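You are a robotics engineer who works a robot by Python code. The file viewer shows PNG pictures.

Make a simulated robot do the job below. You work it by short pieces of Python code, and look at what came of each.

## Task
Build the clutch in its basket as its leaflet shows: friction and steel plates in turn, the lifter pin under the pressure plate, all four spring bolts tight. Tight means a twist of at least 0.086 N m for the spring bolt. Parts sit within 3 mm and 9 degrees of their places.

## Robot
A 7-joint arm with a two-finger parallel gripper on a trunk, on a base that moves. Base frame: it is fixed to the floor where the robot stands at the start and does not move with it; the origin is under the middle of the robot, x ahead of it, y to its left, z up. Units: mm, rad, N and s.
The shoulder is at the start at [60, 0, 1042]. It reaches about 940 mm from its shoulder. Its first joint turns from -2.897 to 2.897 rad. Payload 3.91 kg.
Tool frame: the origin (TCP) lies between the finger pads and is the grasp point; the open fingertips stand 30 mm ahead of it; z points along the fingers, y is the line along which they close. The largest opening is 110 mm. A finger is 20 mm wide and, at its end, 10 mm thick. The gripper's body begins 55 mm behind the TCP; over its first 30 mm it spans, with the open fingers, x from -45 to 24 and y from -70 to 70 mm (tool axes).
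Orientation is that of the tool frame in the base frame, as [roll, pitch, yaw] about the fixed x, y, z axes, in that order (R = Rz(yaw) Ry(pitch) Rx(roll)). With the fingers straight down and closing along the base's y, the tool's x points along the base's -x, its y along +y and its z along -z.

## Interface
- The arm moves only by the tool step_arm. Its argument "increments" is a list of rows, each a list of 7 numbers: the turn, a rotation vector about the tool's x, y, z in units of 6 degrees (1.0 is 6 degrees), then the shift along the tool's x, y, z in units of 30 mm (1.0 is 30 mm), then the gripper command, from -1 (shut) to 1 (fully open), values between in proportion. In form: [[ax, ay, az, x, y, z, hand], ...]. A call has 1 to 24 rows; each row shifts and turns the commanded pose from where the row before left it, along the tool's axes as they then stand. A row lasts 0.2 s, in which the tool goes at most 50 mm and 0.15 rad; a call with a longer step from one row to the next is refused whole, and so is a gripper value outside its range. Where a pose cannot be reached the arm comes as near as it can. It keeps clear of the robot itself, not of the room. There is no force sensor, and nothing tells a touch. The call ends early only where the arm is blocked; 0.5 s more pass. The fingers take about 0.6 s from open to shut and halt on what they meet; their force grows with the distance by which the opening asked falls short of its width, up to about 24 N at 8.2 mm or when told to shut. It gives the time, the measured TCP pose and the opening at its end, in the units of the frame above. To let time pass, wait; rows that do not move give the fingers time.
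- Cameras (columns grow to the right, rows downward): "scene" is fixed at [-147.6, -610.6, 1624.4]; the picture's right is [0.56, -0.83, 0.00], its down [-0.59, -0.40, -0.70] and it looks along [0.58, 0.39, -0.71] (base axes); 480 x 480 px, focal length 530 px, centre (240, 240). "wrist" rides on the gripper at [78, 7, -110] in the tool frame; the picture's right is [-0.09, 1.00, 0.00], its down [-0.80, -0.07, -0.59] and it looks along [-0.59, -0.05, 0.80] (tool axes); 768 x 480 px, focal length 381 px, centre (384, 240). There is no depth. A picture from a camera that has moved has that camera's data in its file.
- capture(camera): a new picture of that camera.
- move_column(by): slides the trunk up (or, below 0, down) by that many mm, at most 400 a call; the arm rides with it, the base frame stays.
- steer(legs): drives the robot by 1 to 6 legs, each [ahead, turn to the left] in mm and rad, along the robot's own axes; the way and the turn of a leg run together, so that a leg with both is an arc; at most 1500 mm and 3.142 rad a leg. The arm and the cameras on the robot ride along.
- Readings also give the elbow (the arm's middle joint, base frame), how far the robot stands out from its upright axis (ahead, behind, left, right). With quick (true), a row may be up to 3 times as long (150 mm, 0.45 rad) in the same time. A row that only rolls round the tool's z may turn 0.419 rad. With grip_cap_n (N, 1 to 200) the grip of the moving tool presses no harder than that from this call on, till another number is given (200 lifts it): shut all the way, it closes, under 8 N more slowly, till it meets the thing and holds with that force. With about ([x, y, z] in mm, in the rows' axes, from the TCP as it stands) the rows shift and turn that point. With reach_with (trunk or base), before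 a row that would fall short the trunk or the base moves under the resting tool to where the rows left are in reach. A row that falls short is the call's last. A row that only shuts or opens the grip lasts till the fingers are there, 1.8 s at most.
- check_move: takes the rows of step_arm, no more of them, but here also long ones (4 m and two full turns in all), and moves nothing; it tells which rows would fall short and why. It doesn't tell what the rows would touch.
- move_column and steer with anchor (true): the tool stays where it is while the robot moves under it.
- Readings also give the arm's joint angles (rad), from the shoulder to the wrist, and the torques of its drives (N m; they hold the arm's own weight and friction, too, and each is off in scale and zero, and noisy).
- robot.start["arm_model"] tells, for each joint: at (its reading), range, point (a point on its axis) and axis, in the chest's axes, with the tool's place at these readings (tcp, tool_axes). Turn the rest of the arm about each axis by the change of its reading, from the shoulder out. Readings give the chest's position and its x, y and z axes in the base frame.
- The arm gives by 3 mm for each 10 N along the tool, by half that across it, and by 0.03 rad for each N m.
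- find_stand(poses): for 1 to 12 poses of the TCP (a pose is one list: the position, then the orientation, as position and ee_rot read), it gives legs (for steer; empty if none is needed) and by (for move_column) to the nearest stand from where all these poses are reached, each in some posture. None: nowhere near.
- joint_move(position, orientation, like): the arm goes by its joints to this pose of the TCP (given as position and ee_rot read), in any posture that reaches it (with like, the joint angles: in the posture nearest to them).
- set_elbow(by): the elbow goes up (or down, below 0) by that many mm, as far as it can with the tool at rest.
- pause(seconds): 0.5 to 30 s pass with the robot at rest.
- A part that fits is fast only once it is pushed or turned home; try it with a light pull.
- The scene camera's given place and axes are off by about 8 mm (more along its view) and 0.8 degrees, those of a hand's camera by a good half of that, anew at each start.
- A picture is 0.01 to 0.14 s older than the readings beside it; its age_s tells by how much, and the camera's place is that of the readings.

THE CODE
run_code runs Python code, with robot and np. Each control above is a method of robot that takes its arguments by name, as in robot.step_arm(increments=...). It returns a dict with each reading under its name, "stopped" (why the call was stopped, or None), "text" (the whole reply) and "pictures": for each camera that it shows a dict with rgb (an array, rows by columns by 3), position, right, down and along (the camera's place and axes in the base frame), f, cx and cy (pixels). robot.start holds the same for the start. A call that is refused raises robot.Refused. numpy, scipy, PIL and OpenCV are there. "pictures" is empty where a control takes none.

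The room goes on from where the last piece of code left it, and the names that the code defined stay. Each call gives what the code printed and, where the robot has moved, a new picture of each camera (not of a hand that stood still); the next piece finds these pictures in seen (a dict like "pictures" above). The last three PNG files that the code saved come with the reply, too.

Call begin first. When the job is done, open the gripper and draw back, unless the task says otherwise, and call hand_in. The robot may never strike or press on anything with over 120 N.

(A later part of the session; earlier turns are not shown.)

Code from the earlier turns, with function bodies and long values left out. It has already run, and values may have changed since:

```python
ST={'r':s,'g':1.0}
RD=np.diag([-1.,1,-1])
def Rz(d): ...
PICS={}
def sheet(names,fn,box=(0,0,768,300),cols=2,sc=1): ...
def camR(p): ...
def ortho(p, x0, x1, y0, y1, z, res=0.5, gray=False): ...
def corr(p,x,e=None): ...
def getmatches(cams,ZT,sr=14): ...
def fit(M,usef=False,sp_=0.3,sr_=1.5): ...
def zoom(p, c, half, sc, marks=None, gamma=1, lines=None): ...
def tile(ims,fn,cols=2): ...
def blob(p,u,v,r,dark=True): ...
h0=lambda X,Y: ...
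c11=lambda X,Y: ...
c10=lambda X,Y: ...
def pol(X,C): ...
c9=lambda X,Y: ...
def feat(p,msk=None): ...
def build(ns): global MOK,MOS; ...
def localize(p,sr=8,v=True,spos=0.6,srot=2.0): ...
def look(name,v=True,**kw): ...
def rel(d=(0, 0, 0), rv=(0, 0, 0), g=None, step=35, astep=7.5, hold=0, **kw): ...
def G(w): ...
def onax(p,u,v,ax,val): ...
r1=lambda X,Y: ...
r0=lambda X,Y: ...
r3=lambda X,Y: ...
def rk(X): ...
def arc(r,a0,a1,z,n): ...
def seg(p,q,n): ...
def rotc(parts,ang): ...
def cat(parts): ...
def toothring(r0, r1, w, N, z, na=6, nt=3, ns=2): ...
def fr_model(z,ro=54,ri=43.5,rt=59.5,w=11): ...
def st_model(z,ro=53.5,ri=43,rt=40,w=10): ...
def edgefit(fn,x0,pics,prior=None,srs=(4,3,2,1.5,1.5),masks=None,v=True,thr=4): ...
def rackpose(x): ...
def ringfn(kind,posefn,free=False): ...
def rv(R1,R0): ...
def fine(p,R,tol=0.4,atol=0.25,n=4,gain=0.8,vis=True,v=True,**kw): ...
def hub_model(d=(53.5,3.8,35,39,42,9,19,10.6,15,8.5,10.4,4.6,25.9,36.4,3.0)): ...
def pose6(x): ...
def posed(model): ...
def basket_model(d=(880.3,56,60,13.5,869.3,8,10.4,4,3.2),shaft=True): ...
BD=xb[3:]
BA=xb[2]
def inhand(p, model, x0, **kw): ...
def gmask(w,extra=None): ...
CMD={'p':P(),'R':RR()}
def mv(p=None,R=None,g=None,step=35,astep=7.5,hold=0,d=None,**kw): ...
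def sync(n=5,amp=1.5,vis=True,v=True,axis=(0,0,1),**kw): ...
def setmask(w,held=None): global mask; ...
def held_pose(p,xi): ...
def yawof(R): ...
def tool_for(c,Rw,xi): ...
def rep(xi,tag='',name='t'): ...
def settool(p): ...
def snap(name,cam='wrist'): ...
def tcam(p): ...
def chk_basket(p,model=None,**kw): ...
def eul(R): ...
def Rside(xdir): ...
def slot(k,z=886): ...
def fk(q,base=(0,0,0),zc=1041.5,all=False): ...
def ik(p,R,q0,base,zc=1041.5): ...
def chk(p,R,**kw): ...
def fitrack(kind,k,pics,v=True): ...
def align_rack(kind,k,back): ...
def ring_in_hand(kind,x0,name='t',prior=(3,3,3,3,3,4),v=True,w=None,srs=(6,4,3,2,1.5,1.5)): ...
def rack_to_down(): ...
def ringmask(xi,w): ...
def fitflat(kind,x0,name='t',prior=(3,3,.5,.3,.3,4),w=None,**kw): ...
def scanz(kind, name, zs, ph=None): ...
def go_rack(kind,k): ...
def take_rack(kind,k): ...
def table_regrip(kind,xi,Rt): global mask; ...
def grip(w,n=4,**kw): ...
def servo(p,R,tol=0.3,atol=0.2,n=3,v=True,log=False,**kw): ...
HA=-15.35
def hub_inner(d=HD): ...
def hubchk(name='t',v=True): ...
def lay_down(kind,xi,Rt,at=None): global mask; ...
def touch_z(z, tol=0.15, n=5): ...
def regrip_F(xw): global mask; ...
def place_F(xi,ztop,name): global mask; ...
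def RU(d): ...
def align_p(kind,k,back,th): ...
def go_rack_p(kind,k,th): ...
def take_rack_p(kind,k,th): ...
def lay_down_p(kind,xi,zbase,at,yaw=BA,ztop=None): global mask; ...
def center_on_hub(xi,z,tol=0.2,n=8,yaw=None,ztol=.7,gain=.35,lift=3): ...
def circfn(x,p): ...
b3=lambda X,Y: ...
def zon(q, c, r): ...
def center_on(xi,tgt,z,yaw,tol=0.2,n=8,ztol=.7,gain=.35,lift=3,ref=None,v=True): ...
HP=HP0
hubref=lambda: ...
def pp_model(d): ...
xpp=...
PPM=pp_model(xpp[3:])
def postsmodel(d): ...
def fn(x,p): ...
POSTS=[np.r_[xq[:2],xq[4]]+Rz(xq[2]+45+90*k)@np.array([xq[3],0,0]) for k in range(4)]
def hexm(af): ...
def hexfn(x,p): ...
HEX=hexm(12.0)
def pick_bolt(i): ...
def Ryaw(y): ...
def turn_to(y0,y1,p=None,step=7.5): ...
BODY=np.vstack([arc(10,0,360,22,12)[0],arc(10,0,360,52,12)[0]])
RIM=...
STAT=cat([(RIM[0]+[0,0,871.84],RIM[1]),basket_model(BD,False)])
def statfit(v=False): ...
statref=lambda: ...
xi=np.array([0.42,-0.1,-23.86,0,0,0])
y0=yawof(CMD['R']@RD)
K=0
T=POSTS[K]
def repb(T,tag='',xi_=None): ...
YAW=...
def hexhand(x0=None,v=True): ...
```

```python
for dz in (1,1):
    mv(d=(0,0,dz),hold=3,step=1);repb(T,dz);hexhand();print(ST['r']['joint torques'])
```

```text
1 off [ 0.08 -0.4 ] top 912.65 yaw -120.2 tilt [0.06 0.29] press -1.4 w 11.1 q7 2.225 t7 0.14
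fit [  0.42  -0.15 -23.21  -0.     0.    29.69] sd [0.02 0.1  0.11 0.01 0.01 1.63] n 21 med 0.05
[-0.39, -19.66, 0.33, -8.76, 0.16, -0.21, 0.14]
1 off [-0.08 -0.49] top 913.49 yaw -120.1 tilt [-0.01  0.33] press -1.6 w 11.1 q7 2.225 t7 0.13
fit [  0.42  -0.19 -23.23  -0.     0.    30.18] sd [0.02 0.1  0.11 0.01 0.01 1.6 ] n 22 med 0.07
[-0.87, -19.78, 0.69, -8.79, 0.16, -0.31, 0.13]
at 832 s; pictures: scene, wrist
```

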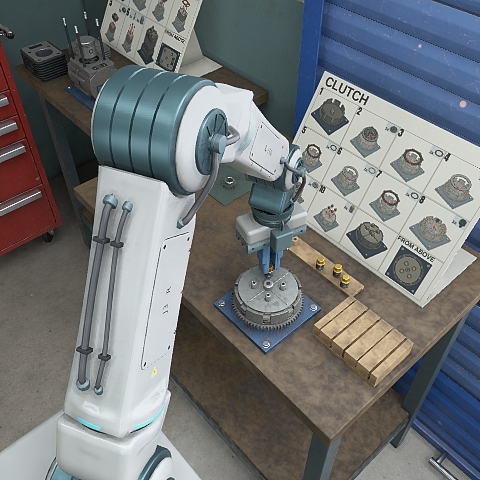

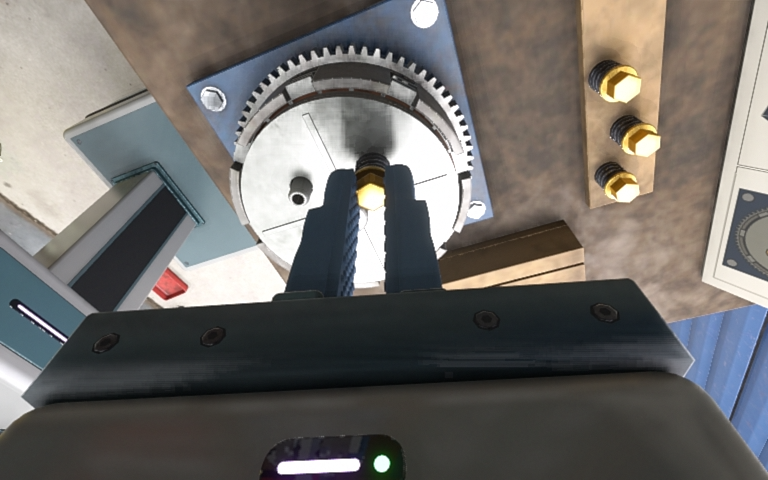

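```python
for dz in (-2,-2,-2,-1.5):
    mv(d=(0,0,dz),hold=3,step=1);repb(T,dz)
mv(d=(0,0,1.0),hold=2)
print(grip(20,4));setmask(20);mv(hold=1);look('t')
def platechk(names=('t',),v=True): return edgefit(posed(PPM),[HP[0],HP[1],871.85,0,0,HA],[PICS[n] for n in names],prior=np.ones(6),srs=(2,1.5,1.2),v=v)
platechk();statfit(True)
x=edgefit(hexfn,[T[0],T[1],910.2,YAW+30,12],[PICS['t']],prior=np.array([.3,.3,1,5,.01]),srs=(2,1.5,1.2))
```

```text
-2 off [-0.08 -0.55] top 912.50 yaw -120.1 tilt [-0.    0.28] press -0.6 w 11.1 q7 2.225 t7 0.16
-2 off [ 0.28 -0.21] top 910.85 yaw -120.1 tilt [-0.    0.38] press -0.2 w 11.1 q7 2.225 t7 0.13
-2 off [-0.18 -0.42] top 910.26 yaw -120.1 tilt [-0.04  0.28] press 1.2 w 11.1 q7 2.224 t7 0.11
-1.5 off [-0.14 -0.36] top 910.29 yaw -120.1 tilt [-0.07  0.28] press 2.7 w 11.1 q7 2.224 t7 0.13
19.7
loc n 82 dTCP [ 0.32 -0.19 -0.58] drot(mrad) [ 0.1   1.16 -0.45] med 0.16
fit [ 374.45 -317.4   872.15   -0.11   -0.02  -15.72] sd [0.07 0.06 0.13 0.14 0.15 0.18] n 89 med 0.18
fit [ 374.65 -317.4     0.41   -0.     -0.    -15.31] sd [0.16 0.16 0.07 0.01 0.01 0.05] n 174 med 0.25
fit [ 397.12 -305.22  910.66  -91.39   12.  ] sd [0.16 0.19 0.42 1.44 0.01] n 32 med 0.19
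at 839 s; pictures: scene, wrist
```

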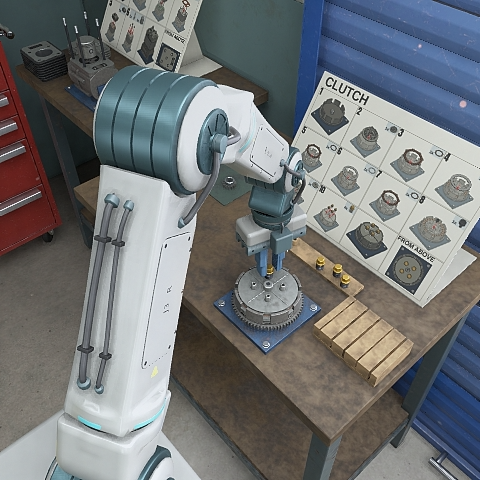

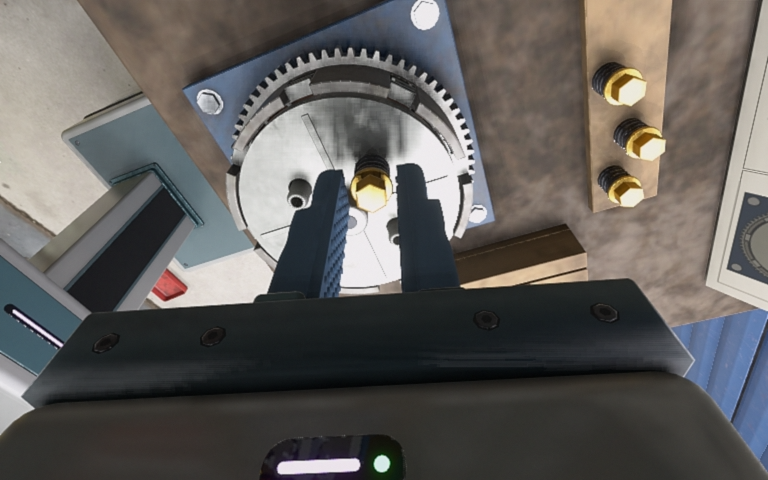

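```python
BS={0:dict(top=910.3,hex=-90.5)}
def see_bolt(K,name='t',v=False):
    T=POSTS[K];b=BS[K]
    return edgefit(hexfn,[T[0],T[1],b['top'],b['hex'],12],[PICS[name]],prior=np.array([.15,.15,1,8,.01]),srs=(2.5,2,1.5,1.2),v=v)
def tool_at(K,yaw,top,zi=23.6):
    T=POSTS[K];return np.r_[T[:2],top+zi]-Rz(yaw)@np.array([.35,-.18,0])
def regrip(K,ymax=185):
    global YAW
    b=BS[K];y=b['hex']-30;y+=60*np.floor((ymax-y)/60)
    turn_to(YAW,y,tool_at(K,y,b['top']),step=15);YAW=y
    servo(tool_at(K,y,b['top']),Ryaw(y),tol=.5,atol=.4,n=2,v=False);p=PICS['t']
    x=see_bolt(K);e=p['tp']-tool_at(K,y,b['top'])
    print('regrip yaw %.1f hex err %.1f top seen %.2f tool err'%(y,x[3]-b['hex'],x[2]),e,'q7',ST['r']['joint angles'][6])
    w=grip(0,4);p=look('t',v=False);b['zi']=p['tp'][2]-b['top'];b['w']=w;b['z']=p['tp'][2]
    CMD['p']=CMD['p'].copy();mv(d=(0,0,-.7));return w
def stroke(K,ymin=-135,inc=20,pitch=1.0,log=True,dw=.25):
    global YAW
    b=BS[K];y0=YAW;L=[];res='end'
    while YAW-inc>=ymin:
        YAW-=inc;r=mv(d=(0,0,-pitch*inc/360),R=Ryaw(YAW),astep=10);L.append((r['grip_width'],r['joint torques'][6]))
        if r['stopped']: res='stopped';break
        if r['grip_width']>b['w']+dw: res='load';break
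    mv(hold=2);p=look('t',v=False);top=p['tp'][2]-b['zi'];hx=hexhand(v=False)[5]-30
    if log: print(' w',[a for a,_ in L],'\n t7',[a for _,a in L])
    print(res,'turned',y0-YAW,'top %.2f (%.2f)'%(top,top-b['top']),'press %.1f'%(p['tp'][2]-CMD['p'][2]),'hex in hand %.1f'%hx,'off',held_pose(p,np.array([.35,-.18,-b['zi'],0,0,0]))[0][:2]-POSTS[K][:2])
    b['top']=top;b['hex']=YAW+30+(hx if abs(hx)>2.5 else 0);return res
def release():
    mv(d=(0,0,.7));grip(19,3);setmask(19)
YAW=-120
regrip(0);res=stroke(0)
```

```text
regrip yaw 179.5 hex err -1.7 top seen 910.94 tool err [ 0.01 -0.04 -0.34] q7 -2.265
 w [11.1, 11.1, 11.1, 11.1, 11.1, 11.1, 11.1, 11.1, 11.1, 11.1, 11.1, 11.1, 11.1, 11.1, 11.1] 
 t7 [0.11, 0.09, 0.1, 0.16, 0.14, 0.12, 0.19, 0.14, 0.1, 0.17, 0.08, 0.15, 0.2, 0.17, 0.17]
end turned 300.0 top 909.73 (-0.57) press 0.6 hex in hand -0.3 off [-0.01  0.02]
at 863 s; pictures: scene, wrist
```

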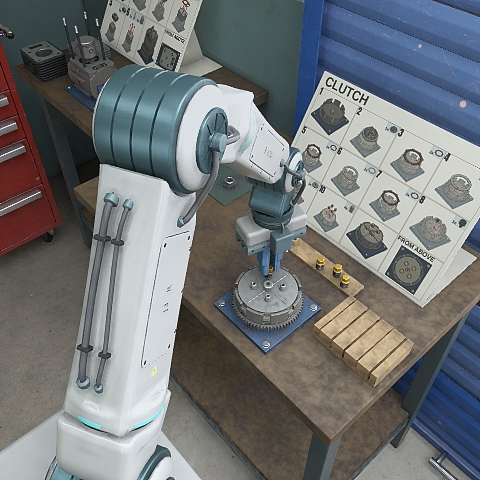

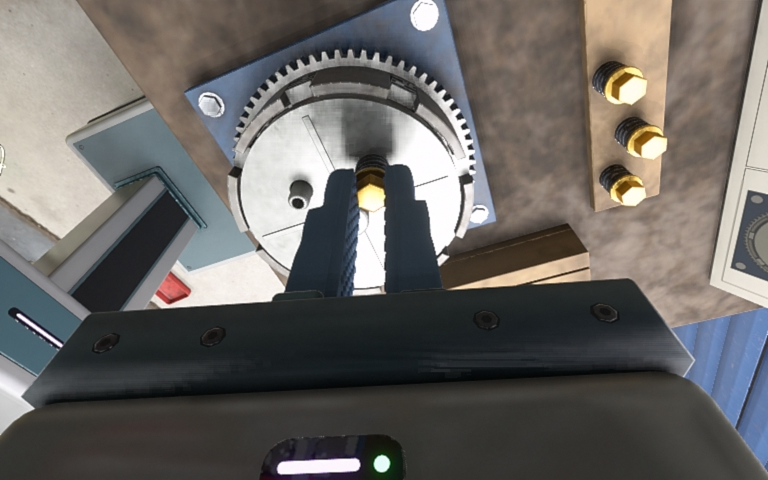

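```python
for i in range(5):
    release();regrip(0);res=stroke(0,pitch=.8)
    if res!='end': break
```

```text
regrip yaw 179.5 hex err -3.2 top seen 909.48 tool err [ 0.05 -0.15  0.55] q7 -2.253
 w [10.8, 10.8, 10.8, 10.8, 10.8, 10.8, 10.8, 10.8, 10.8, 10.8, 10.8, 10.8, 10.8, 10.8, 10.8] 
 t7 [0.17, 0.13, 0.05, 0.18, 0.05, 0.1, 0.11, 0.12, 0.16, 0.16, 0.12, 0.13, 0.14, 0.13, 0.13]
end turned 300.0 top 908.98 (-0.76) press 1.1 hex in hand -1.2 off [ 0.01 -0.23]
regrip yaw 179.5 hex err -5.4 top seen 908.18 tool err [ 0.38 -0.24  0.06] q7 -2.257
 w [11.2, 11.2, 11.2, 11.2, 11.2, 11.2, 11.2, 11.2, 11.2, 11.2, 11.2, 11.2, 11.2, 11.2, 11.2] 
 t7 [0.07, 0.03, 0.09, 0.13, 0.11, 0.13, 0.17, 0.15, 0.12, 0.17, 0.12, 0.09, 0.06, 0.15, 0.16]
end turned 300.0 top 908.37 (-0.61) press 0.8 hex in hand -0.6 off [ 0.13 -0.33]
regrip yaw 179.5 hex err -5.3 top seen 907.44 tool err [ 0.21 -0.05  0.45] q7 -2.255
 w [11.0, 11.0, 11.0, 11.0, 11.0, 11.0, 11.0, 11.0, 11.0, 11.0, 11.0, 11.0, 11.0, 11.0, 11.1] 
 t7 [0.15, 0.15, 0.09, 0.11, 0.08, 0.07, 0.09, 0.19, 0.16, 0.12, 0.13, 0.13, 0.25, 0.19, 0.32]
end turned 300.0 top 907.98 (-0.39) press 1.5 hex in hand 0.6 off [ 0.53 -0.5 ]
regrip yaw 179.5 hex err 2.2 top seen 907.22 tool err [0.05 0.12 0.12] q7 -2.258
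 w [11.0, 12.1] 
 t7 [0.33, 0.31]
load turned 40.0 top 907.70 (-0.28) press 0.6 hex in hand 2.8 off [0.32 0.17]
at 956 s; pictures: scene, wrist
```

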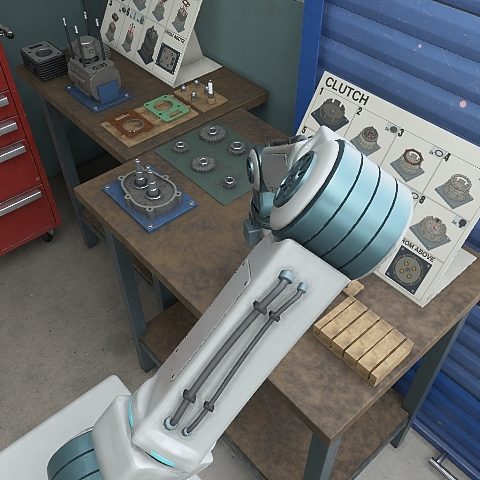

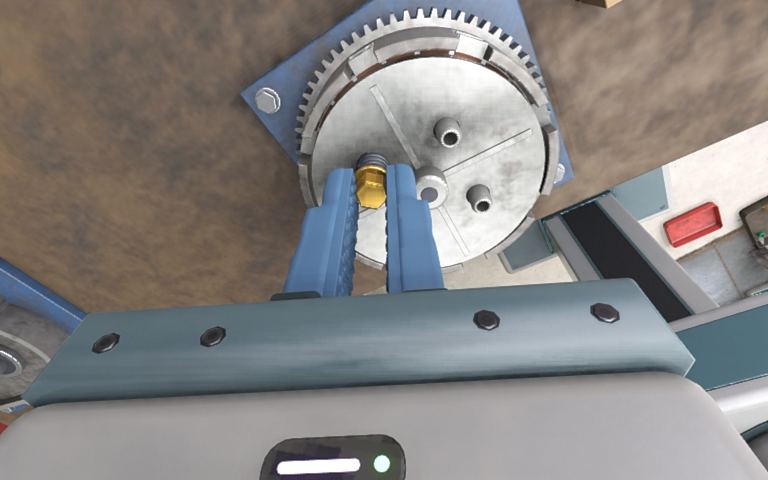

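```python
ts=[robot.pause(seconds=.5)['joint torques'][6] for i in range(8)];print('loaded t7',np.mean(ts))
release();ts=[robot.pause(seconds=.5)['joint torques'][6] for i in range(8)];print('free t7',np.mean(ts))
look('t');BS[0]['top']=907.2
for h in (0,10,20): BS[0]['hex']=YAW+30+h;x=see_bolt(0,v=True)
BS[0]['hex']=x[3];platechk()
ims=[zoom(PICS['t'],(372,185),(50,50),7,marks=hexfn(x,0)[0])]
mv(d=(0,0,25),step=8);turn_to(YAW,10,np.r_[POSTS[0][:2],965],step=12)
xi=pick_bolt(1)
tile(ims,'b.png',1)
```

```text
loaded t7 0.18375
free t7 0.13625
loc n 206 dTCP [ 0.17 -0.58 -0.33] drot(mrad) [-0.04 -0.1  -1.23] med 0.12
fit [ 397.14 -304.87  906.41  170.26   12.  ] sd [0.1  0.12 0.26 1.9  0.01] n 26 med 0.17
fit [ 396.91 -304.99  906.14  182.73   12.  ] sd [0.1  0.11 0.25 1.51 0.01] n 31 med 0.2
fit [ 396.91 -304.99  906.21  184.15   12.  ] sd [0.1  0.11 0.25 1.5  0.01] n 31 med 0.22
fit [ 374.02 -316.89  871.72   -0.17    0.15  -15.5 ] sd [0.07 0.04 0.13 0.14 0.14 0.12] n 105 med 0.17
servo 2 err [-0.34 -0.71 -0.7 ] [-0.08  0.09 -0.13]
fit [ 512.82 -356.86  854.12  -18.78   11.95] sd [0.05 0.07 0.01 1.43 0.01] n 28 med 0.11
servo 1 err [ 0.21 -0.3  -0.27] [-0.13  0.12 -0.14]
15.0 11.0
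fit [  0.24  -0.51 -24.64  -0.     0.    29.85] sd [0.07 0.08 0.05 0.01 0.01 0.89] n 29 med 0.12
11.0
at 982 s; pictures: scene, wrist, a.png, b.png
```

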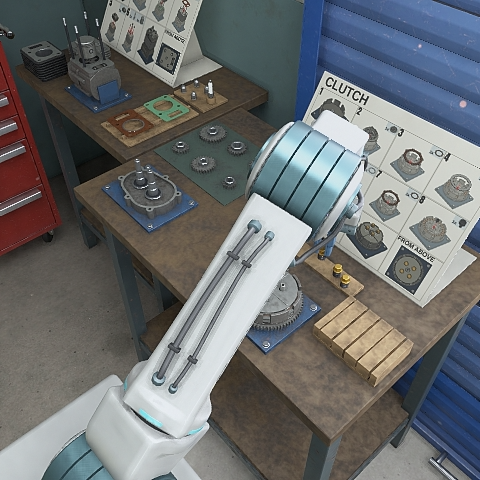

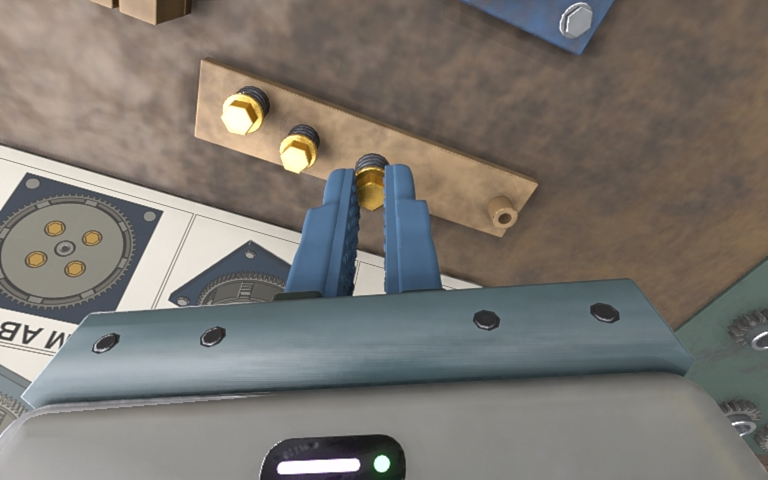

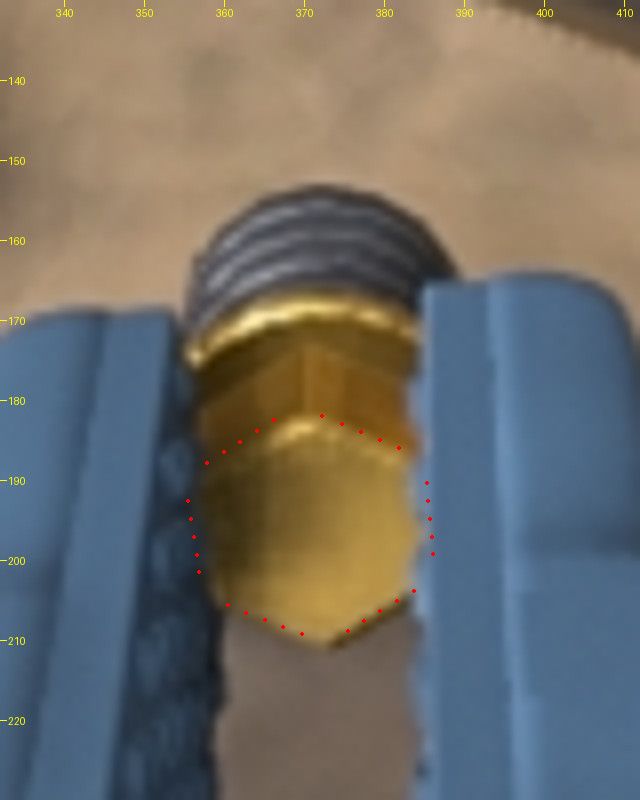

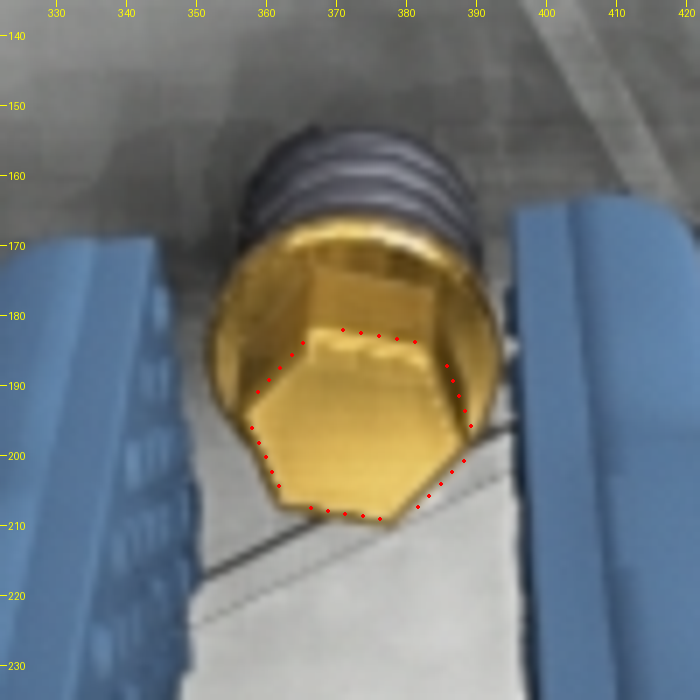

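```python
def fit_posts(free):
    parts=[]
    for k in free:
        a,b=arc(2.8,0,360,892.06,20);parts+=rotc([(a+[25.92,0,0],b)],45+90*k)
    return edgefit(posed(cat(parts)),[374.56,-317.67,0,0,0,-15.39],[PICS['t']],prior=np.array([1,1,.1,.01,.01,.5]),srs=(2.5,2,1.5,1.2))
def start_bolt(K,xi_,free):
    global YAW,xi
    xi=np.array([xi_[0],-0.15,xi_[2],0,0,0]);setmask(12,BODY)
    T=POSTS[K];y0=yawof(CMD['R']@RD)
    mv(d=(0,0,60));mv([T[0],T[1],985]);turn_to(y0,180,step=10);YAW=180
    mv([T[0]+14,T[1],965],hold=3);look('t');x=fit_posts(free);st=statfit(True)
    POSTS[K]=np.r_[x[:2],892.06]+Rz(x[5]+45+90*K)@np.array([25.92,0,0]);print('post moved',POSTS[K]-T);T=POSTS[K]
    for att in range(3):
        center_on(xi,T,921.5,180,tol=.3,n=8)
        for z in (918,915,912,910,908.8):
            tp,tR=tool_for([T[0],T[1],z],Rz(180),xi);mv(tp,tR,step=2,hold=2);c,R=repb(T,z)
            if c[2]-z>1.5: break
        if c[2]<912: break
    else: print('not seated');return False
    BS[K]=dict(top=c[2],hex=YAW+30,zi=-xi[2],w=ST['r']['grip_width'])
    res=stroke(K,pitch=.8);return True
start_bolt(2,[.3,-.15,-24.1],[1,2,3])
```

```text
loc n 180 dTCP [ 1.05 -0.26  1.22] drot(mrad) [ 0.36 -0.    0.07] med 0.11
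fit [ 374.68 -317.49    0.04    0.      0.    -15.98] sd [0.16 0.16 0.1  0.01 0.01 0.1 ] n 46 med 0.16
fit [ 374.65 -317.52    0.04    0.     -0.    -15.35] sd [0.16 0.15 0.09 0.01 0.01 0.04] n 138 med 0.22
post moved [-0.    0.41  0.  ]
0 err [ 0.23 -0.91  0.69] [-0.03  0.1  -0.02] ref [0. 0.]
1 err [-0.37 -1.28  0.06] [ 0.03  0.1  -0.03] ref [0. 0.]
2 err [ 0.56 -0.24  0.62] [ 0.    0.17 -0.02] ref [0. 0.]
3 err [ 0.25  0.59 -0.05] [ 0.03  0.21 -0.02] ref [0. 0.]
4 err [0.34 0.59 0.37] [ 0.02  0.19 -0.01] ref [0. 0.]
5 err [-0.29  0.02  0.13] [ 0.    0.2  -0.02] ref [0. 0.]
918 off [-0.16  0.37] top 917.92 yaw 180.0 tilt [ 0.18 -0.03] press -0.1 w 11.0 q7 -2.354 t7 0.07
915 off [-0.14  0.34] top 914.49 yaw 180.0 tilt [0.13 0.03] press -0.5 w 11.0 q7 -2.349 t7 0.11
912 off [-0.03  0.16] top 911.80 yaw 180.0 tilt [0.1 0.1] press -0.2 w 11.0 q7 -2.344 t7 0.15
910 off [-0.2   0.12] top 911.54 yaw 180.0 tilt [0.01 0.06] press 1.5 w 11.0 q7 -2.344 t7 0.12
 w [11.0, 11.0, 11.0, 11.0, 11.0, 11.0, 11.0, 11.0, 11.0, 11.0, 11.0, 11.0, 11.0, 11.0, 11.0] 
 t7 [0.08, 0.11, 0.08, 0.19, 0.13, 0.21, 0.13, 0.11, 0.16, 0.18, 0.14, 0.15, 0.07, 0.08, 0.19]
end turned 300 top 909.90 (-1.64) press 0.6 hex in hand -2.2 off [ 0.35 -0.13]
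at 1017 s; pictures: scene, wrist
```

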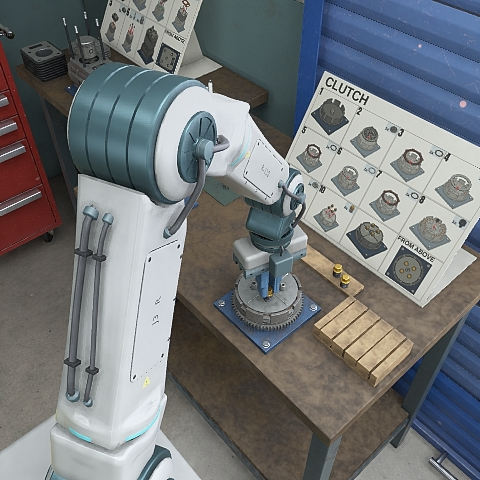

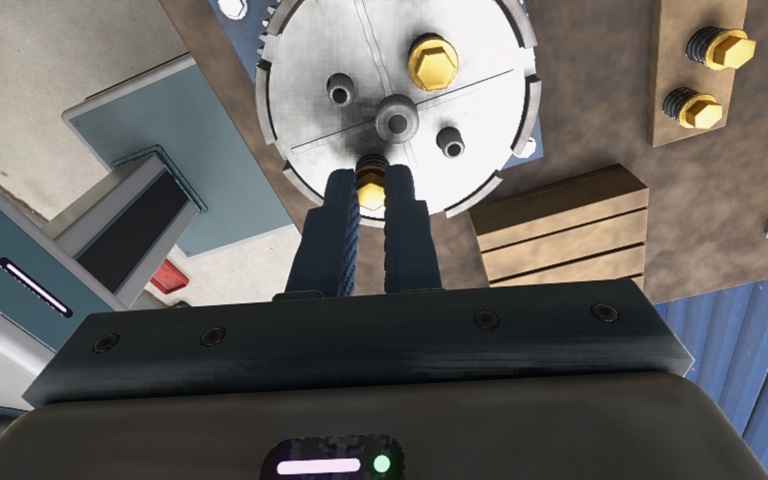

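```python
def run_down(K,n=7):
    for i in range(n):
        release();regrip(K);res=stroke(K,pitch=.8,inc=20 if BS[K]['top']>908.9 else 10,dw=.35)
        if res!='end': break
    return res
run_down(2)
```

```text
regrip yaw 180.0 hex err 1.0 top seen 910.29 tool err [-0.18 -0.91 -0.34] q7 -2.346
 w [11.0, 11.0, 11.0, 11.0, 11.0, 11.0, 11.0, 11.0, 11.0, 11.0, 11.0, 11.0, 11.0, 11.0, 11.0] 
 t7 [0.18, 0.08, 0.17, 0.16, 0.1, 0.15, 0.13, 0.08, 0.14, 0.13, 0.11, 0.1, 0.15, 0.16, 0.16]
end turned 300.0 top 908.19 (-1.71) press -0.3 hex in hand -1.0 off [-0.   -0.69]
regrip yaw 180.0 hex err 0.0 top seen 909.32 tool err [0.46 0.18 0.63] q7 -2.344
 w [10.7, 10.7, 10.7, 10.7, 10.7, 10.7, 10.7, 10.7, 10.7, 10.7, 10.7, 10.7, 10.7, 10.7, 10.7, 10.7, 10.7, 10.7, 10.7, 10.7, 10.7, 10.7, 10.7, 10.7, 10.7, 10.7, 10.7, 10.7, 10.7, 10.7, 10.7] 
 t7 [0.15, 0.14, 0.02, 0.13, 0.16, 0.16, 0.1, 0.14, 0.13, 0.08, 0.15, 0.09, 0.13, 0.05, 0.15, 0.11, 0.07, 0.18, 0.13, 0.14, 0.11, 0.05, 0.15, 0.18, 0.15, 0.15, 0.17, 0.02, 0.18, 0.13, 0.04]
end turned 310.0 top 907.21 (-0.98) press 1.4 hex in hand -1.9 off [0.51 0.19]
regrip yaw 170.0 hex err 3.1 top seen 908.16 tool err [ 0.47  0.36 -0.12] q7 -2.199
 w [16.3, 16.3, 16.3, 16.4, 16.3, 16.3, 16.3, 16.3, 16.3, 16.3, 16.3, 16.3, 16.3, 16.3, 16.3, 16.3, 16.3, 16.3, 16.3, 16.3, 16.4, 16.3, 16.3, 16.3, 16.3, 16.3, 16.3, 16.3, 16.4, 16.3] 
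 t7 [0.14, 0.07, 0.13, 0.09, 0.11, 0.15, 0.14, 0.11, 0.1, 0.15, 0.14, 0.07, 0.18, 0.14, 0.11, 0.08, 0.12, 0.06, 0.12, 0.06, 0.15, 0.05, 0.15, 0.06, 0.16, 0.17, 0.16, 0.07, 0.21, 0.06]
end turned 300.0 top 907.06 (-0.15) press 1.4 hex in hand 9.7 off [0.18 0.59]
regrip yaw 179.7 hex err 1.5 top seen 907.43 tool err [ 0.27 -0.27  0.06] q7 -2.349
 w [11.0, 11.0, 11.0, 11.0, 11.0, 11.0, 11.0, 11.0, 11.0, 11.0, 11.0, 11.0, 11.0, 11.0, 11.0, 11.0, 11.0, 11.0, 11.0, 11.0, 11.0, 11.0, 11.0, 11.0, 11.0, 11.0, 11.0, 11.1, 11.1, 11.1, 11.8] 
 t7 [0.13, 0.16, 0.13, 0.18, 0.2, 0.07, 0.12, 0.13, 0.15, 0.09, 0.13, 0.16, 0.06, 0.12, 0.14, 0.12, 0.06, 0.2, 0.11, 0.09, 0.1, 0.12, 0.13, 0.24, 0.2, 0.19, 0.28, 0.3, 0.36, 0.26, 0.32]
load turned 310.0 top 906.18 (-0.88) press 1.1 hex in hand 8.1 off [-0.3   0.09]
at 1143 s; pictures: scene, wrist
```

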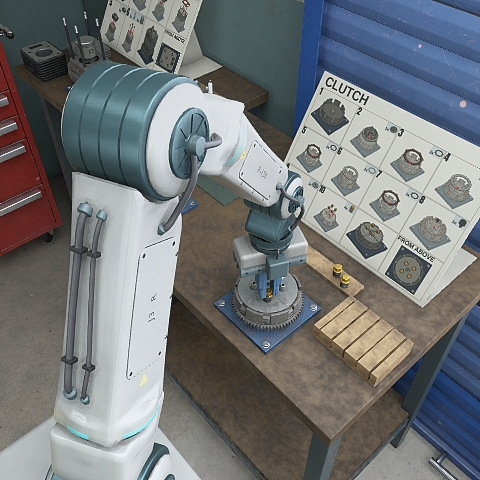

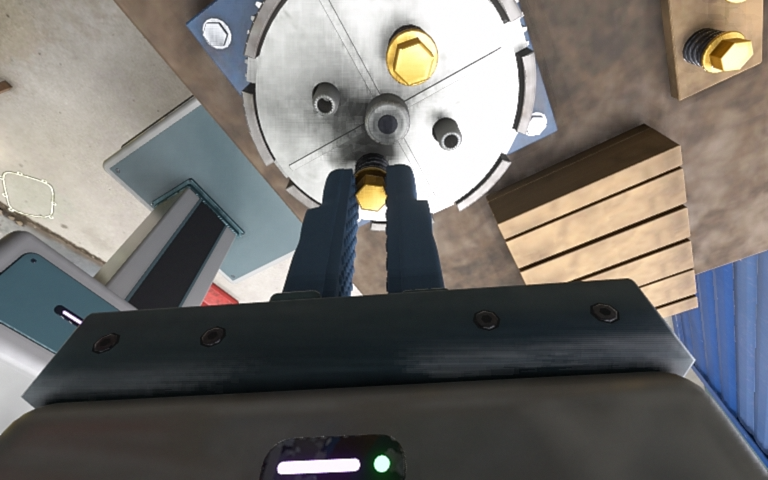

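```python
def finish(K):
    release();look('t',v=False);BS[K]['top']=906.8;x=see_bolt(K,v=True);BS[K]['hex']=x[3]
    mv(d=(0,0,25),step=8);turn_to(YAW,60,np.r_[POSTS[K][:2],965],step=12)
def regrip(K,ymax=185):
    global YAW
    b=BS[K];y=b['hex']-30;y+=60*np.floor((ymax-y)/60)
    turn_to(YAW,y,tool_at(K,y,b['top'],25),step=15);YAW=y
    mv(hold=3);look('t',v=False);x=see_bolt(K);b['top']=max(.4*b['top']+.6*x[2],906.6)
    tg=tool_at(K,y,b['top'],24.3)
    servo(tg,Ryaw(y),tol=.5,atol=.4,n=2,v=False);p=PICS['t'];e=p['tp']-tg
    print('regrip yaw %.1f hex err %.1f top seen %.2f tool err'%(y,x[3]-b['hex'],x[2]),e,'q7',ST['r']['joint angles'][6])
    w=grip(0,4)
    if w>12.5: grip(19,3);mv(d=(0,0,1.2),hold=2);w=grip(0,4);print('raised',w)
    p=look('t',v=False);b['zi']=p['tp'][2]-b['top'];b['w']=w
    mv(d=(0,0,-.7));return w
finish(2)
xi=pick_bolt(2)
```

```text
fit [ 351.77 -329.93  907.77  -85.78   12.  ] sd [0.11 0.1  0.25 1.54 0.01] n 34 med 0.23
servo 2 err [-0.48  0.11 -0.46] [-0.06 -0.04 -0.07]
fit [ 514.59 -392.96  854.38  -15.49   12.1 ] sd [0.05 0.06 0.01 1.39 0.01] n 34 med 0.17
servo 2 err [0.13 0.04 0.01] [-0.06 -0.23 -0.11]
15.2 10.7
fit [  0.67  -0.67 -23.54   0.     0.    30.35] sd [0.08 0.08 0.05 0.01 0.01 0.91] n 24 med 0.13
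10.7
at 1164 s; pictures: scene, wrist, a.png
```

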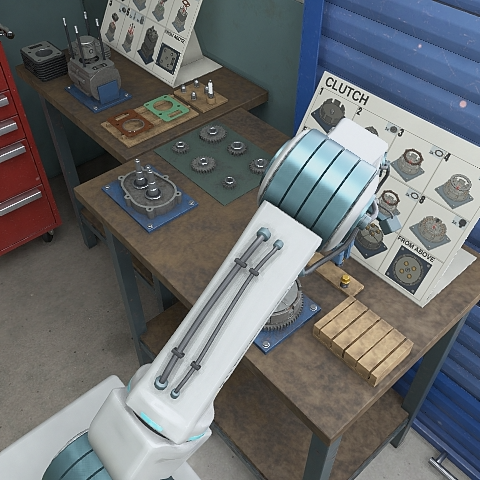

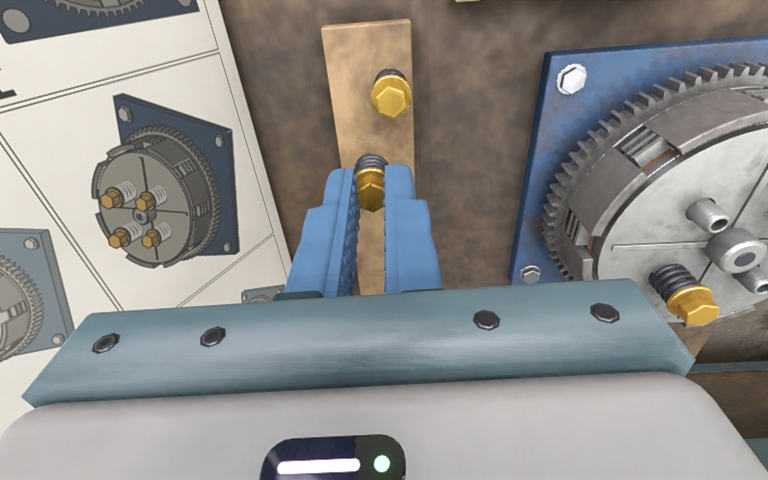

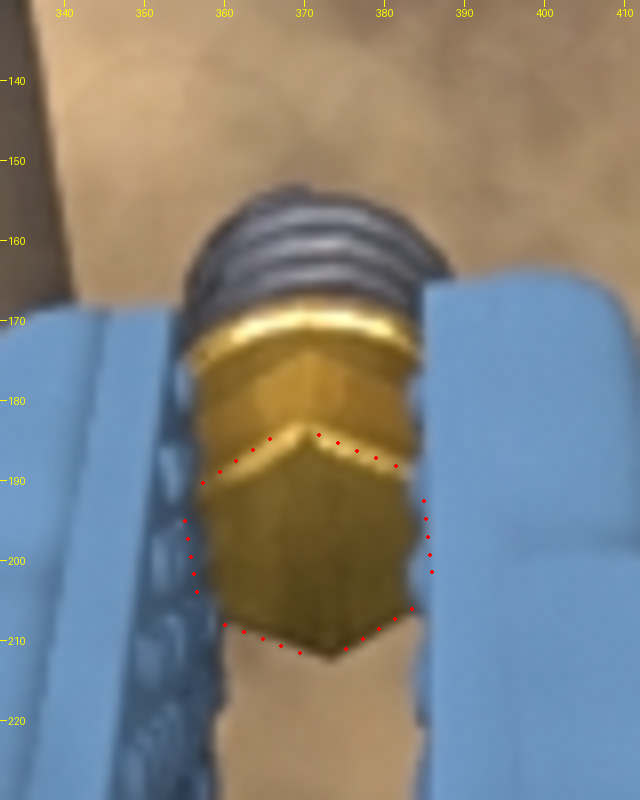

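```python
start_bolt(1,[.55,-.15,-23.6],[1,3])
```

```text
loc n 206 dTCP [-0.52  0.13  0.14] drot(mrad) [0.26 1.09 1.48] med 0.12
fit [ 374.47 -317.82   -0.      0.     -0.    -15.41] sd [0.25 0.2  0.1  0.01 0.01 0.49] n 26 med 0.14
fit [ 374.42 -317.59   -0.35    0.     -0.    -15.18] sd [0.16 0.15 0.08 0.01 0.01 0.05] n 166 med 0.28
post moved [-0.08 -0.14  0.  ]
0 err [ 0.31 -0.8  -1.03] [-0.03 -0.05  0.11] ref [0. 0.]
1 err [ 0.22 -0.32 -0.35] [-0.05 -0.06  0.11] ref [0. 0.]
2 err [-0.2  -0.24  0.17] [-0.05 -0.07  0.11] ref [0. 0.]
3 err [ 0.22  0.08 -0.26] [-0.05 -0.08  0.11] ref [0. 0.]
918 off [0.4  0.13] top 917.71 yaw -179.9 tilt [0.   0.04] press -0.3 w 10.7 q7 -2.429 t7 0.15
915 off [-0.34 -0.23] top 915.11 yaw -179.9 tilt [-0.07  0.01] press 0.1 w 10.7 q7 -2.426 t7 0.05
912 off [-0.16 -0.29] top 912.26 yaw -179.9 tilt [-0.01  0.05] press 0.3 w 10.7 q7 -2.421 t7 0.15
910 off [-0.19  0.09] top 910.91 yaw -179.9 tilt [-0.07  0.16] press 0.9 w 10.7 q7 -2.417 t7 0.13
908.8 off [-0.19  0.25] top 910.70 yaw -179.9 tilt [-0.12  0.15] press 1.9 w 10.7 q7 -2.416 t7 0.17
 w [10.7, 10.7, 10.7, 10.7, 10.7, 10.7, 10.7, 10.7, 10.7, 10.7, 10.7, 10.7, 10.7, 10.7, 10.7] 
 t7 [0.05, 0.11, 0.14, 0.2, 0.06, 0.08, 0.19, 0.09, 0.19, 0.17, 0.08, 0.14, 0.04, 0.2, 0.06]
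end turned 300 top 910.19 (-0.52) press 2.1 hex in hand 0.2 off [0.42 0.1 ]
at 1195 s; pictures: scene, wrist
```

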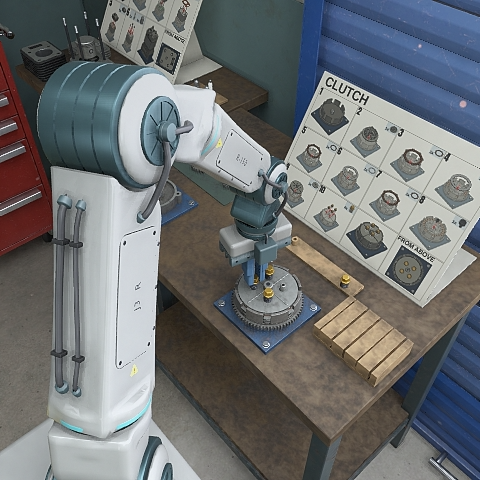

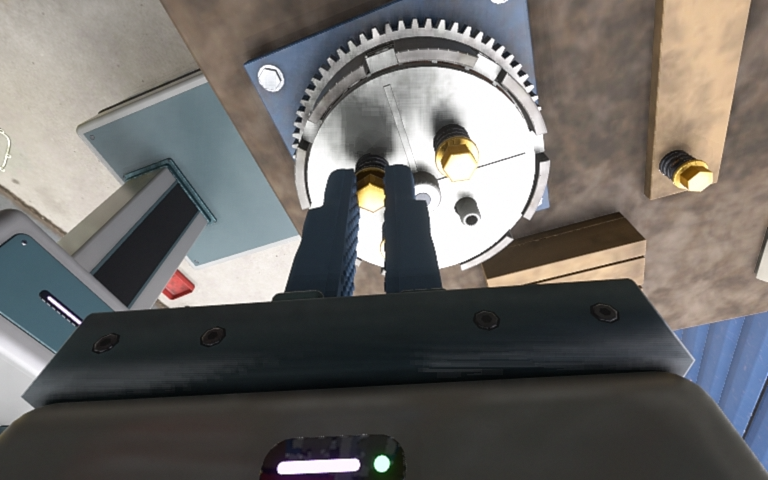

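```python
print(run_down(1))
```

```text
regrip yaw 180.0 hex err -0.2 top seen 909.97 tool err [ 0.1   0.11 -0.03] q7 -2.431
 w [11.0, 11.0, 11.0, 11.0, 11.0, 11.0, 11.0, 11.0, 11.0, 11.0, 11.0, 11.0, 11.0, 11.0, 11.0] 
 t7 [0.04, 0.14, 0.17, 0.07, 0.15, 0.12, 0.1, 0.08, 0.15, 0.14, 0.16, 0.14, 0.14, 0.17, 0.2]
end turned 300.0 top 909.10 (-0.95) press 0.5 hex in hand 0.1 off [ 0.36 -0.44]
regrip yaw 180.0 hex err -1.4 top seen 909.07 tool err [-0.14 -0.   -0.29] q7 -2.435
 w [10.8, 10.8, 10.8, 10.8, 10.8, 10.8, 10.8, 10.8, 10.8, 10.8, 10.8, 10.8, 10.8, 10.8, 10.8] 
 t7 [0.11, 0.07, 0.18, 0.04, 0.16, 0.11, 0.11, 0.15, 0.11, 0.11, 0.18, 0.13, 0.07, 0.09, 0.15]
end turned 300.0 top 907.96 (-1.12) press 0.0 hex in hand 0.9 off [ 0.03 -0.4 ]
regrip yaw 180.0 hex err 0.2 top seen 908.19 tool err [-0.17 -0.24 -0.2 ] q7 -2.436
 w [11.0, 11.0, 11.0, 11.0, 11.0, 11.0, 11.0, 11.0, 11.0, 11.0, 11.0, 11.0, 11.0, 11.0, 11.0, 11.0, 11.0, 11.0, 11.0, 11.0, 11.0, 11.0, 11.0, 11.0, 11.0, 11.0, 11.0, 11.0, 11.0, 11.0, 11.0] 
 t7 [0.09, 0.12, 0.11, 0.03, 0.14, 0.13, 0.13, 0.17, 0.14, 0.1, 0.12, 0.12, 0.14, 0.16, 0.15, 0.14, 0.14, 0.12, 0.09, 0.1, 0.13, 0.17, 0.04, 0.15, 0.17, 0.21, 0.06, 0.14, 0.1, 0.13, 0.07]
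end turned 310.0 top 907.06 (-1.04) press 0.2 hex in hand 1.4 off [0.05 0.04]
regrip yaw 170.0 hex err -0.9 top seen 907.59 tool err [-0.26 -0.23  0.45] q7 -2.288
 w [11.0, 11.0, 11.0, 11.0, 11.0, 11.0, 11.0, 11.0, 11.0, 11.0, 11.0, 11.0, 11.0, 11.0, 11.0, 11.0, 11.0, 11.0, 11.0, 11.0, 11.0, 11.0, 11.0, 11.0, 11.0, 11.0, 11.1, 11.1, 11.1, 11.1] 
 t7 [0.07, 0.09, 0.13, 0.12, 0.12, 0.12, 0.12, 0.07, 0.09, 0.17, 0.13, 0.17, 0.12, 0.11, 0.16, 0.11, 0.19, 0.08, 0.09, 0.14, 0.08, 0.16, 0.21, 0.23, 0.24, 0.18, 0.33, 0.33, 0.36, 0.31]
end turned 300.0 top 906.15 (-1.23) press 0.7 hex in hand 3.2 off [ 0.02 -0.16]
regrip yaw 173.2 hex err 0.9 top seen 906.24 tool err [0.46 0.06 0.37] q7 -2.335
 w [12.0] 
 t7 [0.32]
load turned 10.0 top 906.39 (-0.21) press 1.0 hex in hand 3.7 off [-0.12  0.52]
load
at 1331 s; pictures: scene, wrist
```

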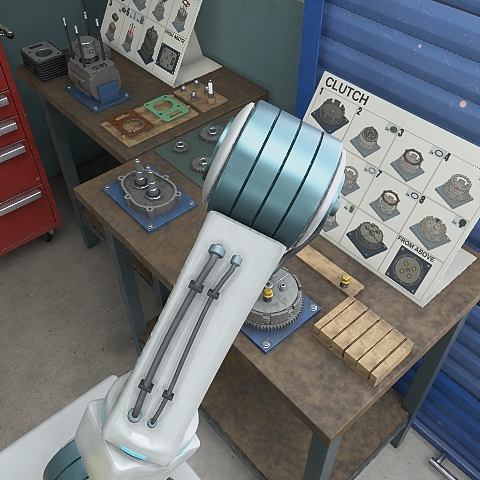

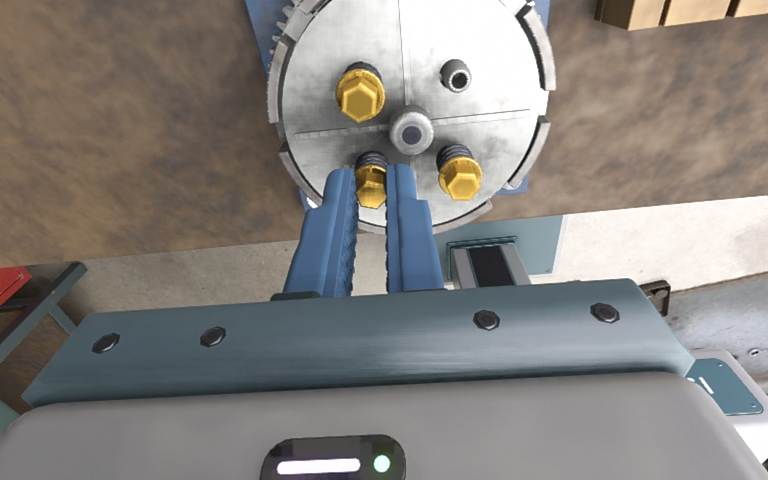

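```python
finish(1)
xi=pick_bolt(3)
```

```text
fit [ 361.66 -295.26  905.82  204.47   12.  ] sd [0.13 0.08 0.26 1.52 0.01] n 31 med 0.21
servo 0 err [ 0.16  0.07 -0.5 ] [ 0.2  -0.05  0.12]
fit [ 498.25 -417.32  854.14   -7.67   12.09] sd [0.07 0.07 0.01 1.5  0.01] n 35 med 0.17
servo 0 err [-0.09  0.11 -0.13] [ 0.24 -0.1   0.09]
15.1 11.0
fit [  0.31  -0.28 -23.64  -0.    -0.    30.02] sd [0.07 0.1  0.05 0.01 0.01 0.91] n 27 med 0.23
11.0
at 1346 s; pictures: scene, wrist, a.png
```

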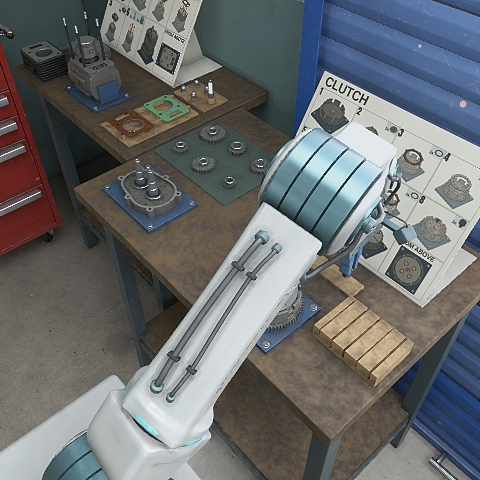

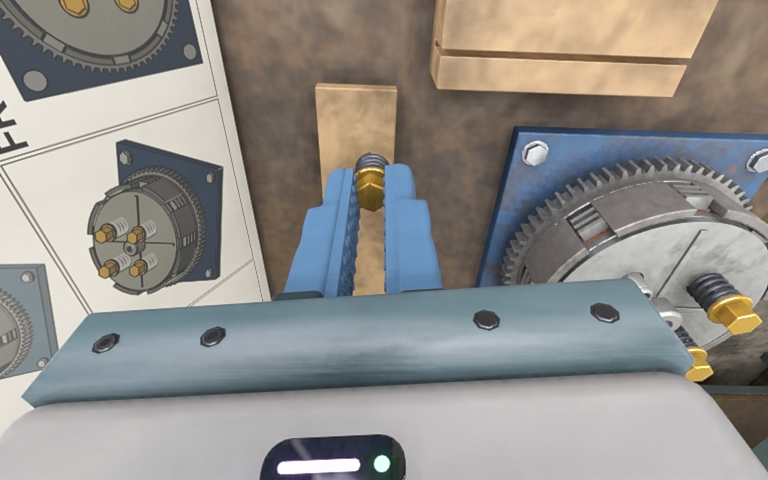

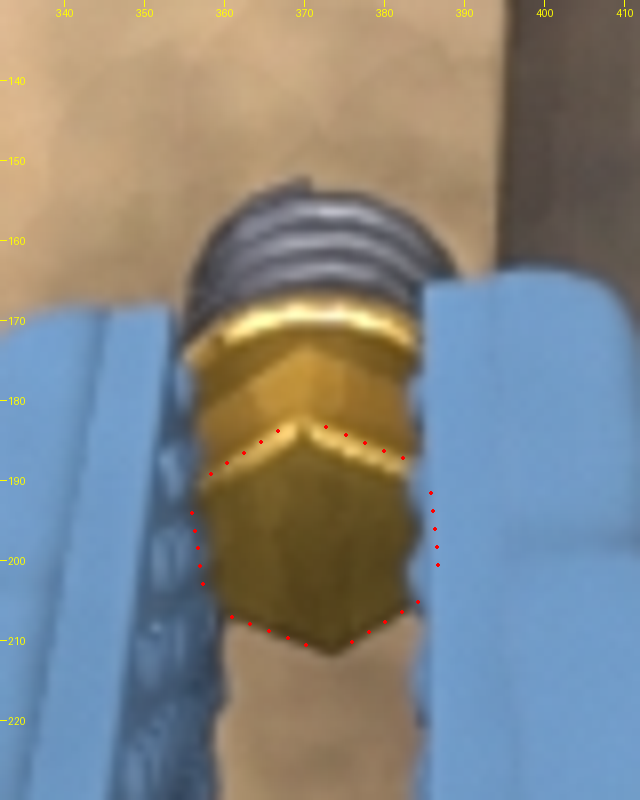

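```python
def start_bolt(K,xi_,free):
    global YAW,xi
    xi=np.array([xi_[0],-0.15,xi_[2],0,0,0]);setmask(12,BODY)
    T=POSTS[K];y0=yawof(CMD['R']@RD)
    mv(d=(0,0,70));mv([T[0],T[1],985]);turn_to(y0,180,step=10);YAW=180
    mv([T[0]-10,T[1],968],hold=3);look('t');x=fit_posts(free);st=statfit(True)
    POSTS[K]=np.r_[x[:2],892.06]+Rz(x[5]+45+90*K)@np.array([25.92,0,0]);print('post moved',POSTS[K]-T);T=POSTS[K]
    mv([T[0],T[1],968])
    for att in range(3):
        center_on(xi,T,921.5,180,tol=.3,n=8)
        for z in (918,915,912,910,908.8):
            tp,tR=tool_for([T[0],T[1],z],Rz(180),xi);mv(tp,tR,step=2,hold=2);c,R=repb(T,z)
            if c[2]-z>1.5: break
        if c[2]<912: break
    else: print('not seated');return False
    BS[K]=dict(top=c[2],hex=YAW+30,zi=-xi[2],w=ST['r']['grip_width'])
    res=stroke(K,pitch=.8);return True
start_bolt(3,[.35,-.15,-23.7],[3])
```

```text
loc n 185 dTCP [-0.49 -0.43 -0.24] drot(mrad) [-0.01  0.42  0.69] med 0.11
fit [ 374.34 -317.98   -0.      0.     -0.    -15.43] sd [0.25 0.2  0.1  0.01 0.01 0.49] n 26 med 0.13
fit [ 374.23 -317.42   -0.2     0.     -0.    -15.33] sd [0.16 0.15 0.08 0.01 0.01 0.05] n 181 med 0.25
post moved [-0.23 -0.32  0.  ]
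0 err [-0.28  0.01 -0.2 ] [-0.18 -0.08 -0.09] ref [0. 0.]
918 off [-0.03  0.04] top 917.34 yaw 179.9 tilt [-0.08  0.16] press -0.7 w 11.0 q7 -2.576 t7 0.12
915 off [0.1  0.23] top 914.73 yaw 179.9 tilt [-0.04  0.15] press -0.3 w 11.0 q7 -2.571 t7 0.11
912 off [0.11 0.23] top 911.27 yaw 179.9 tilt [-0.06  0.15] press -0.7 w 11.0 q7 -2.566 t7 0.13
910 off [0.23 0.13] top 911.01 yaw 179.9 tilt [-0.08  0.1 ] press 1.0 w 11.0 q7 -2.566 t7 0.13
908.8 off [0.27 0.18] top 910.95 yaw 179.9 tilt [-0.1   0.13] press 2.1 w 11.0 q7 -2.566 t7 0.12
 w [11.0, 11.0, 11.0, 11.0, 11.0, 11.0, 11.0, 11.0, 11.0, 11.0, 11.0, 11.0, 11.0, 11.0, 11.0] 
 t7 [0.1, 0.1, 0.1, 0.17, 0.11, 0.08, 0.16, 0.07, 0.12, 0.19, 0.09, 0.14, 0.05, 0.14, 0.04]
end turned 300 top 910.28 (-0.67) press 2.1 hex in hand -0.2 off [0.68 0.26]
at 1372 s; pictures: scene, wrist
```

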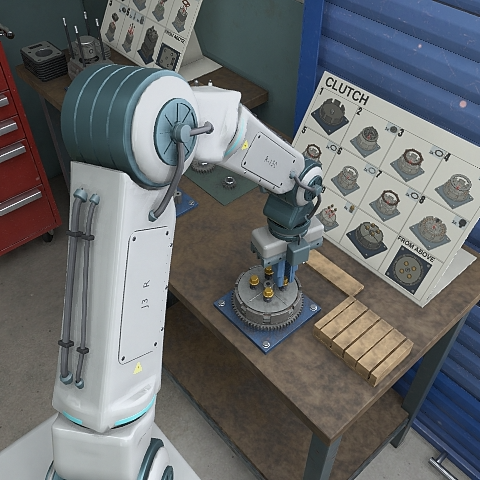

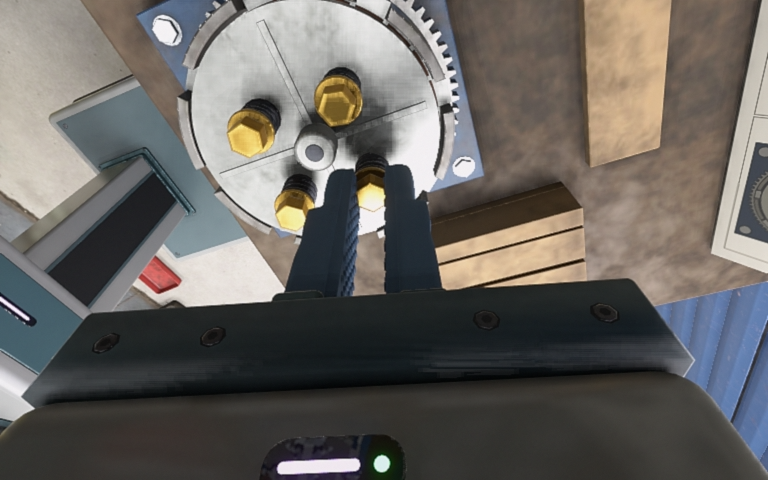

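```python
print(run_down(3))
```

```text
regrip yaw 180.0 hex err 1.4 top seen 909.41 tool err [-0.31 -0.55 -0.09] q7 -2.557
 w [10.7, 10.7, 10.7, 10.7, 10.7, 10.7, 10.7, 10.7, 10.7, 10.7, 10.7, 10.7, 10.7, 10.7, 10.7] 
 t7 [0.13, 0.05, 0.12, 0.18, 0.17, 0.13, 0.19, 0.11, 0.07, 0.1, 0.1, 0.18, 0.11, 0.12, 0.19]
end turned 300.0 top 908.40 (-1.36) press -0.1 hex in hand -0.3 off [ 0.11 -0.23]
regrip yaw 180.0 hex err 0.1 top seen 909.44 tool err [ 0.51  0.22 -0.43] q7 -2.583
 w [11.1, 11.1, 11.1, 11.1, 11.1, 11.1, 11.1, 11.1, 11.1, 11.1, 11.1, 11.1, 11.1, 11.1, 11.1] 
 t7 [0.18, 0.13, 0.04, 0.13, 0.11, 0.17, 0.15, 0.07, 0.14, 0.1, 0.12, 0.18, 0.12, 0.04, 0.1]
end turned 300.0 top 907.61 (-1.41) press -0.3 hex in hand -0.3 off [0.6  0.39]
regrip yaw 180.0 hex err 1.1 top seen 907.57 tool err [-0.01 -0.25  0.42] q7 -2.559
 w [11.0, 11.0, 11.0, 11.0, 11.0, 11.0, 11.0, 11.0, 11.0, 11.0, 11.0, 11.0, 11.0, 11.0, 11.0, 11.0, 11.0, 11.0, 11.0, 11.0, 11.0, 11.0, 11.0, 11.0, 11.0, 11.0, 11.0, 11.0, 11.0, 11.0, 11.0] 
 t7 [0.11, 0.1, 0.08, 0.18, 0.14, 0.11, 0.14, 0.15, 0.2, 0.21, 0.09, 0.11, 0.1, 0.15, 0.14, 0.07, 0.13, 0.16, 0.06, 0.08, 0.17, 0.11, 0.16, 0.09, 0.1, 0.16, 0.16, 0.18, 0.05, 0.15, 0.09]
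end turned 310.0 top 906.79 (-0.80) press 0.9 hex in hand 0.5 off [-0.18 -0.1 ]
regrip yaw 170.0 hex err -0.7 top seen 907.38 tool err [ 0.24 -0.11  0.48] q7 -2.426
 w [11.0, 11.0, 11.0, 11.0, 11.0, 11.0, 11.0, 11.0, 11.0, 11.0, 11.0, 11.0, 11.0, 11.0, 11.0, 11.0, 11.0, 11.0, 11.0, 11.0, 11.0, 11.0, 11.0, 11.0, 11.0, 11.0, 11.1, 11.1, 11.1, 12.0] 
 t7 [0.1, 0.13, 0.16, 0.13, 0.13, 0.11, 0.19, 0.16, 0.06, 0.11, 0.14, 0.1, 0.11, 0.18, 0.14, 0.13, 0.13, 0.14, 0.13, 0.1, 0.16, 0.17, 0.17, 0.21, 0.24, 0.27, 0.29, 0.33, 0.28, 0.28]
load turned 300.0 top 906.24 (-0.91) press 0.9 hex in hand 5.9 off [-0.04 -0.25]
load
at 1496 s; pictures: scene, wrist
```

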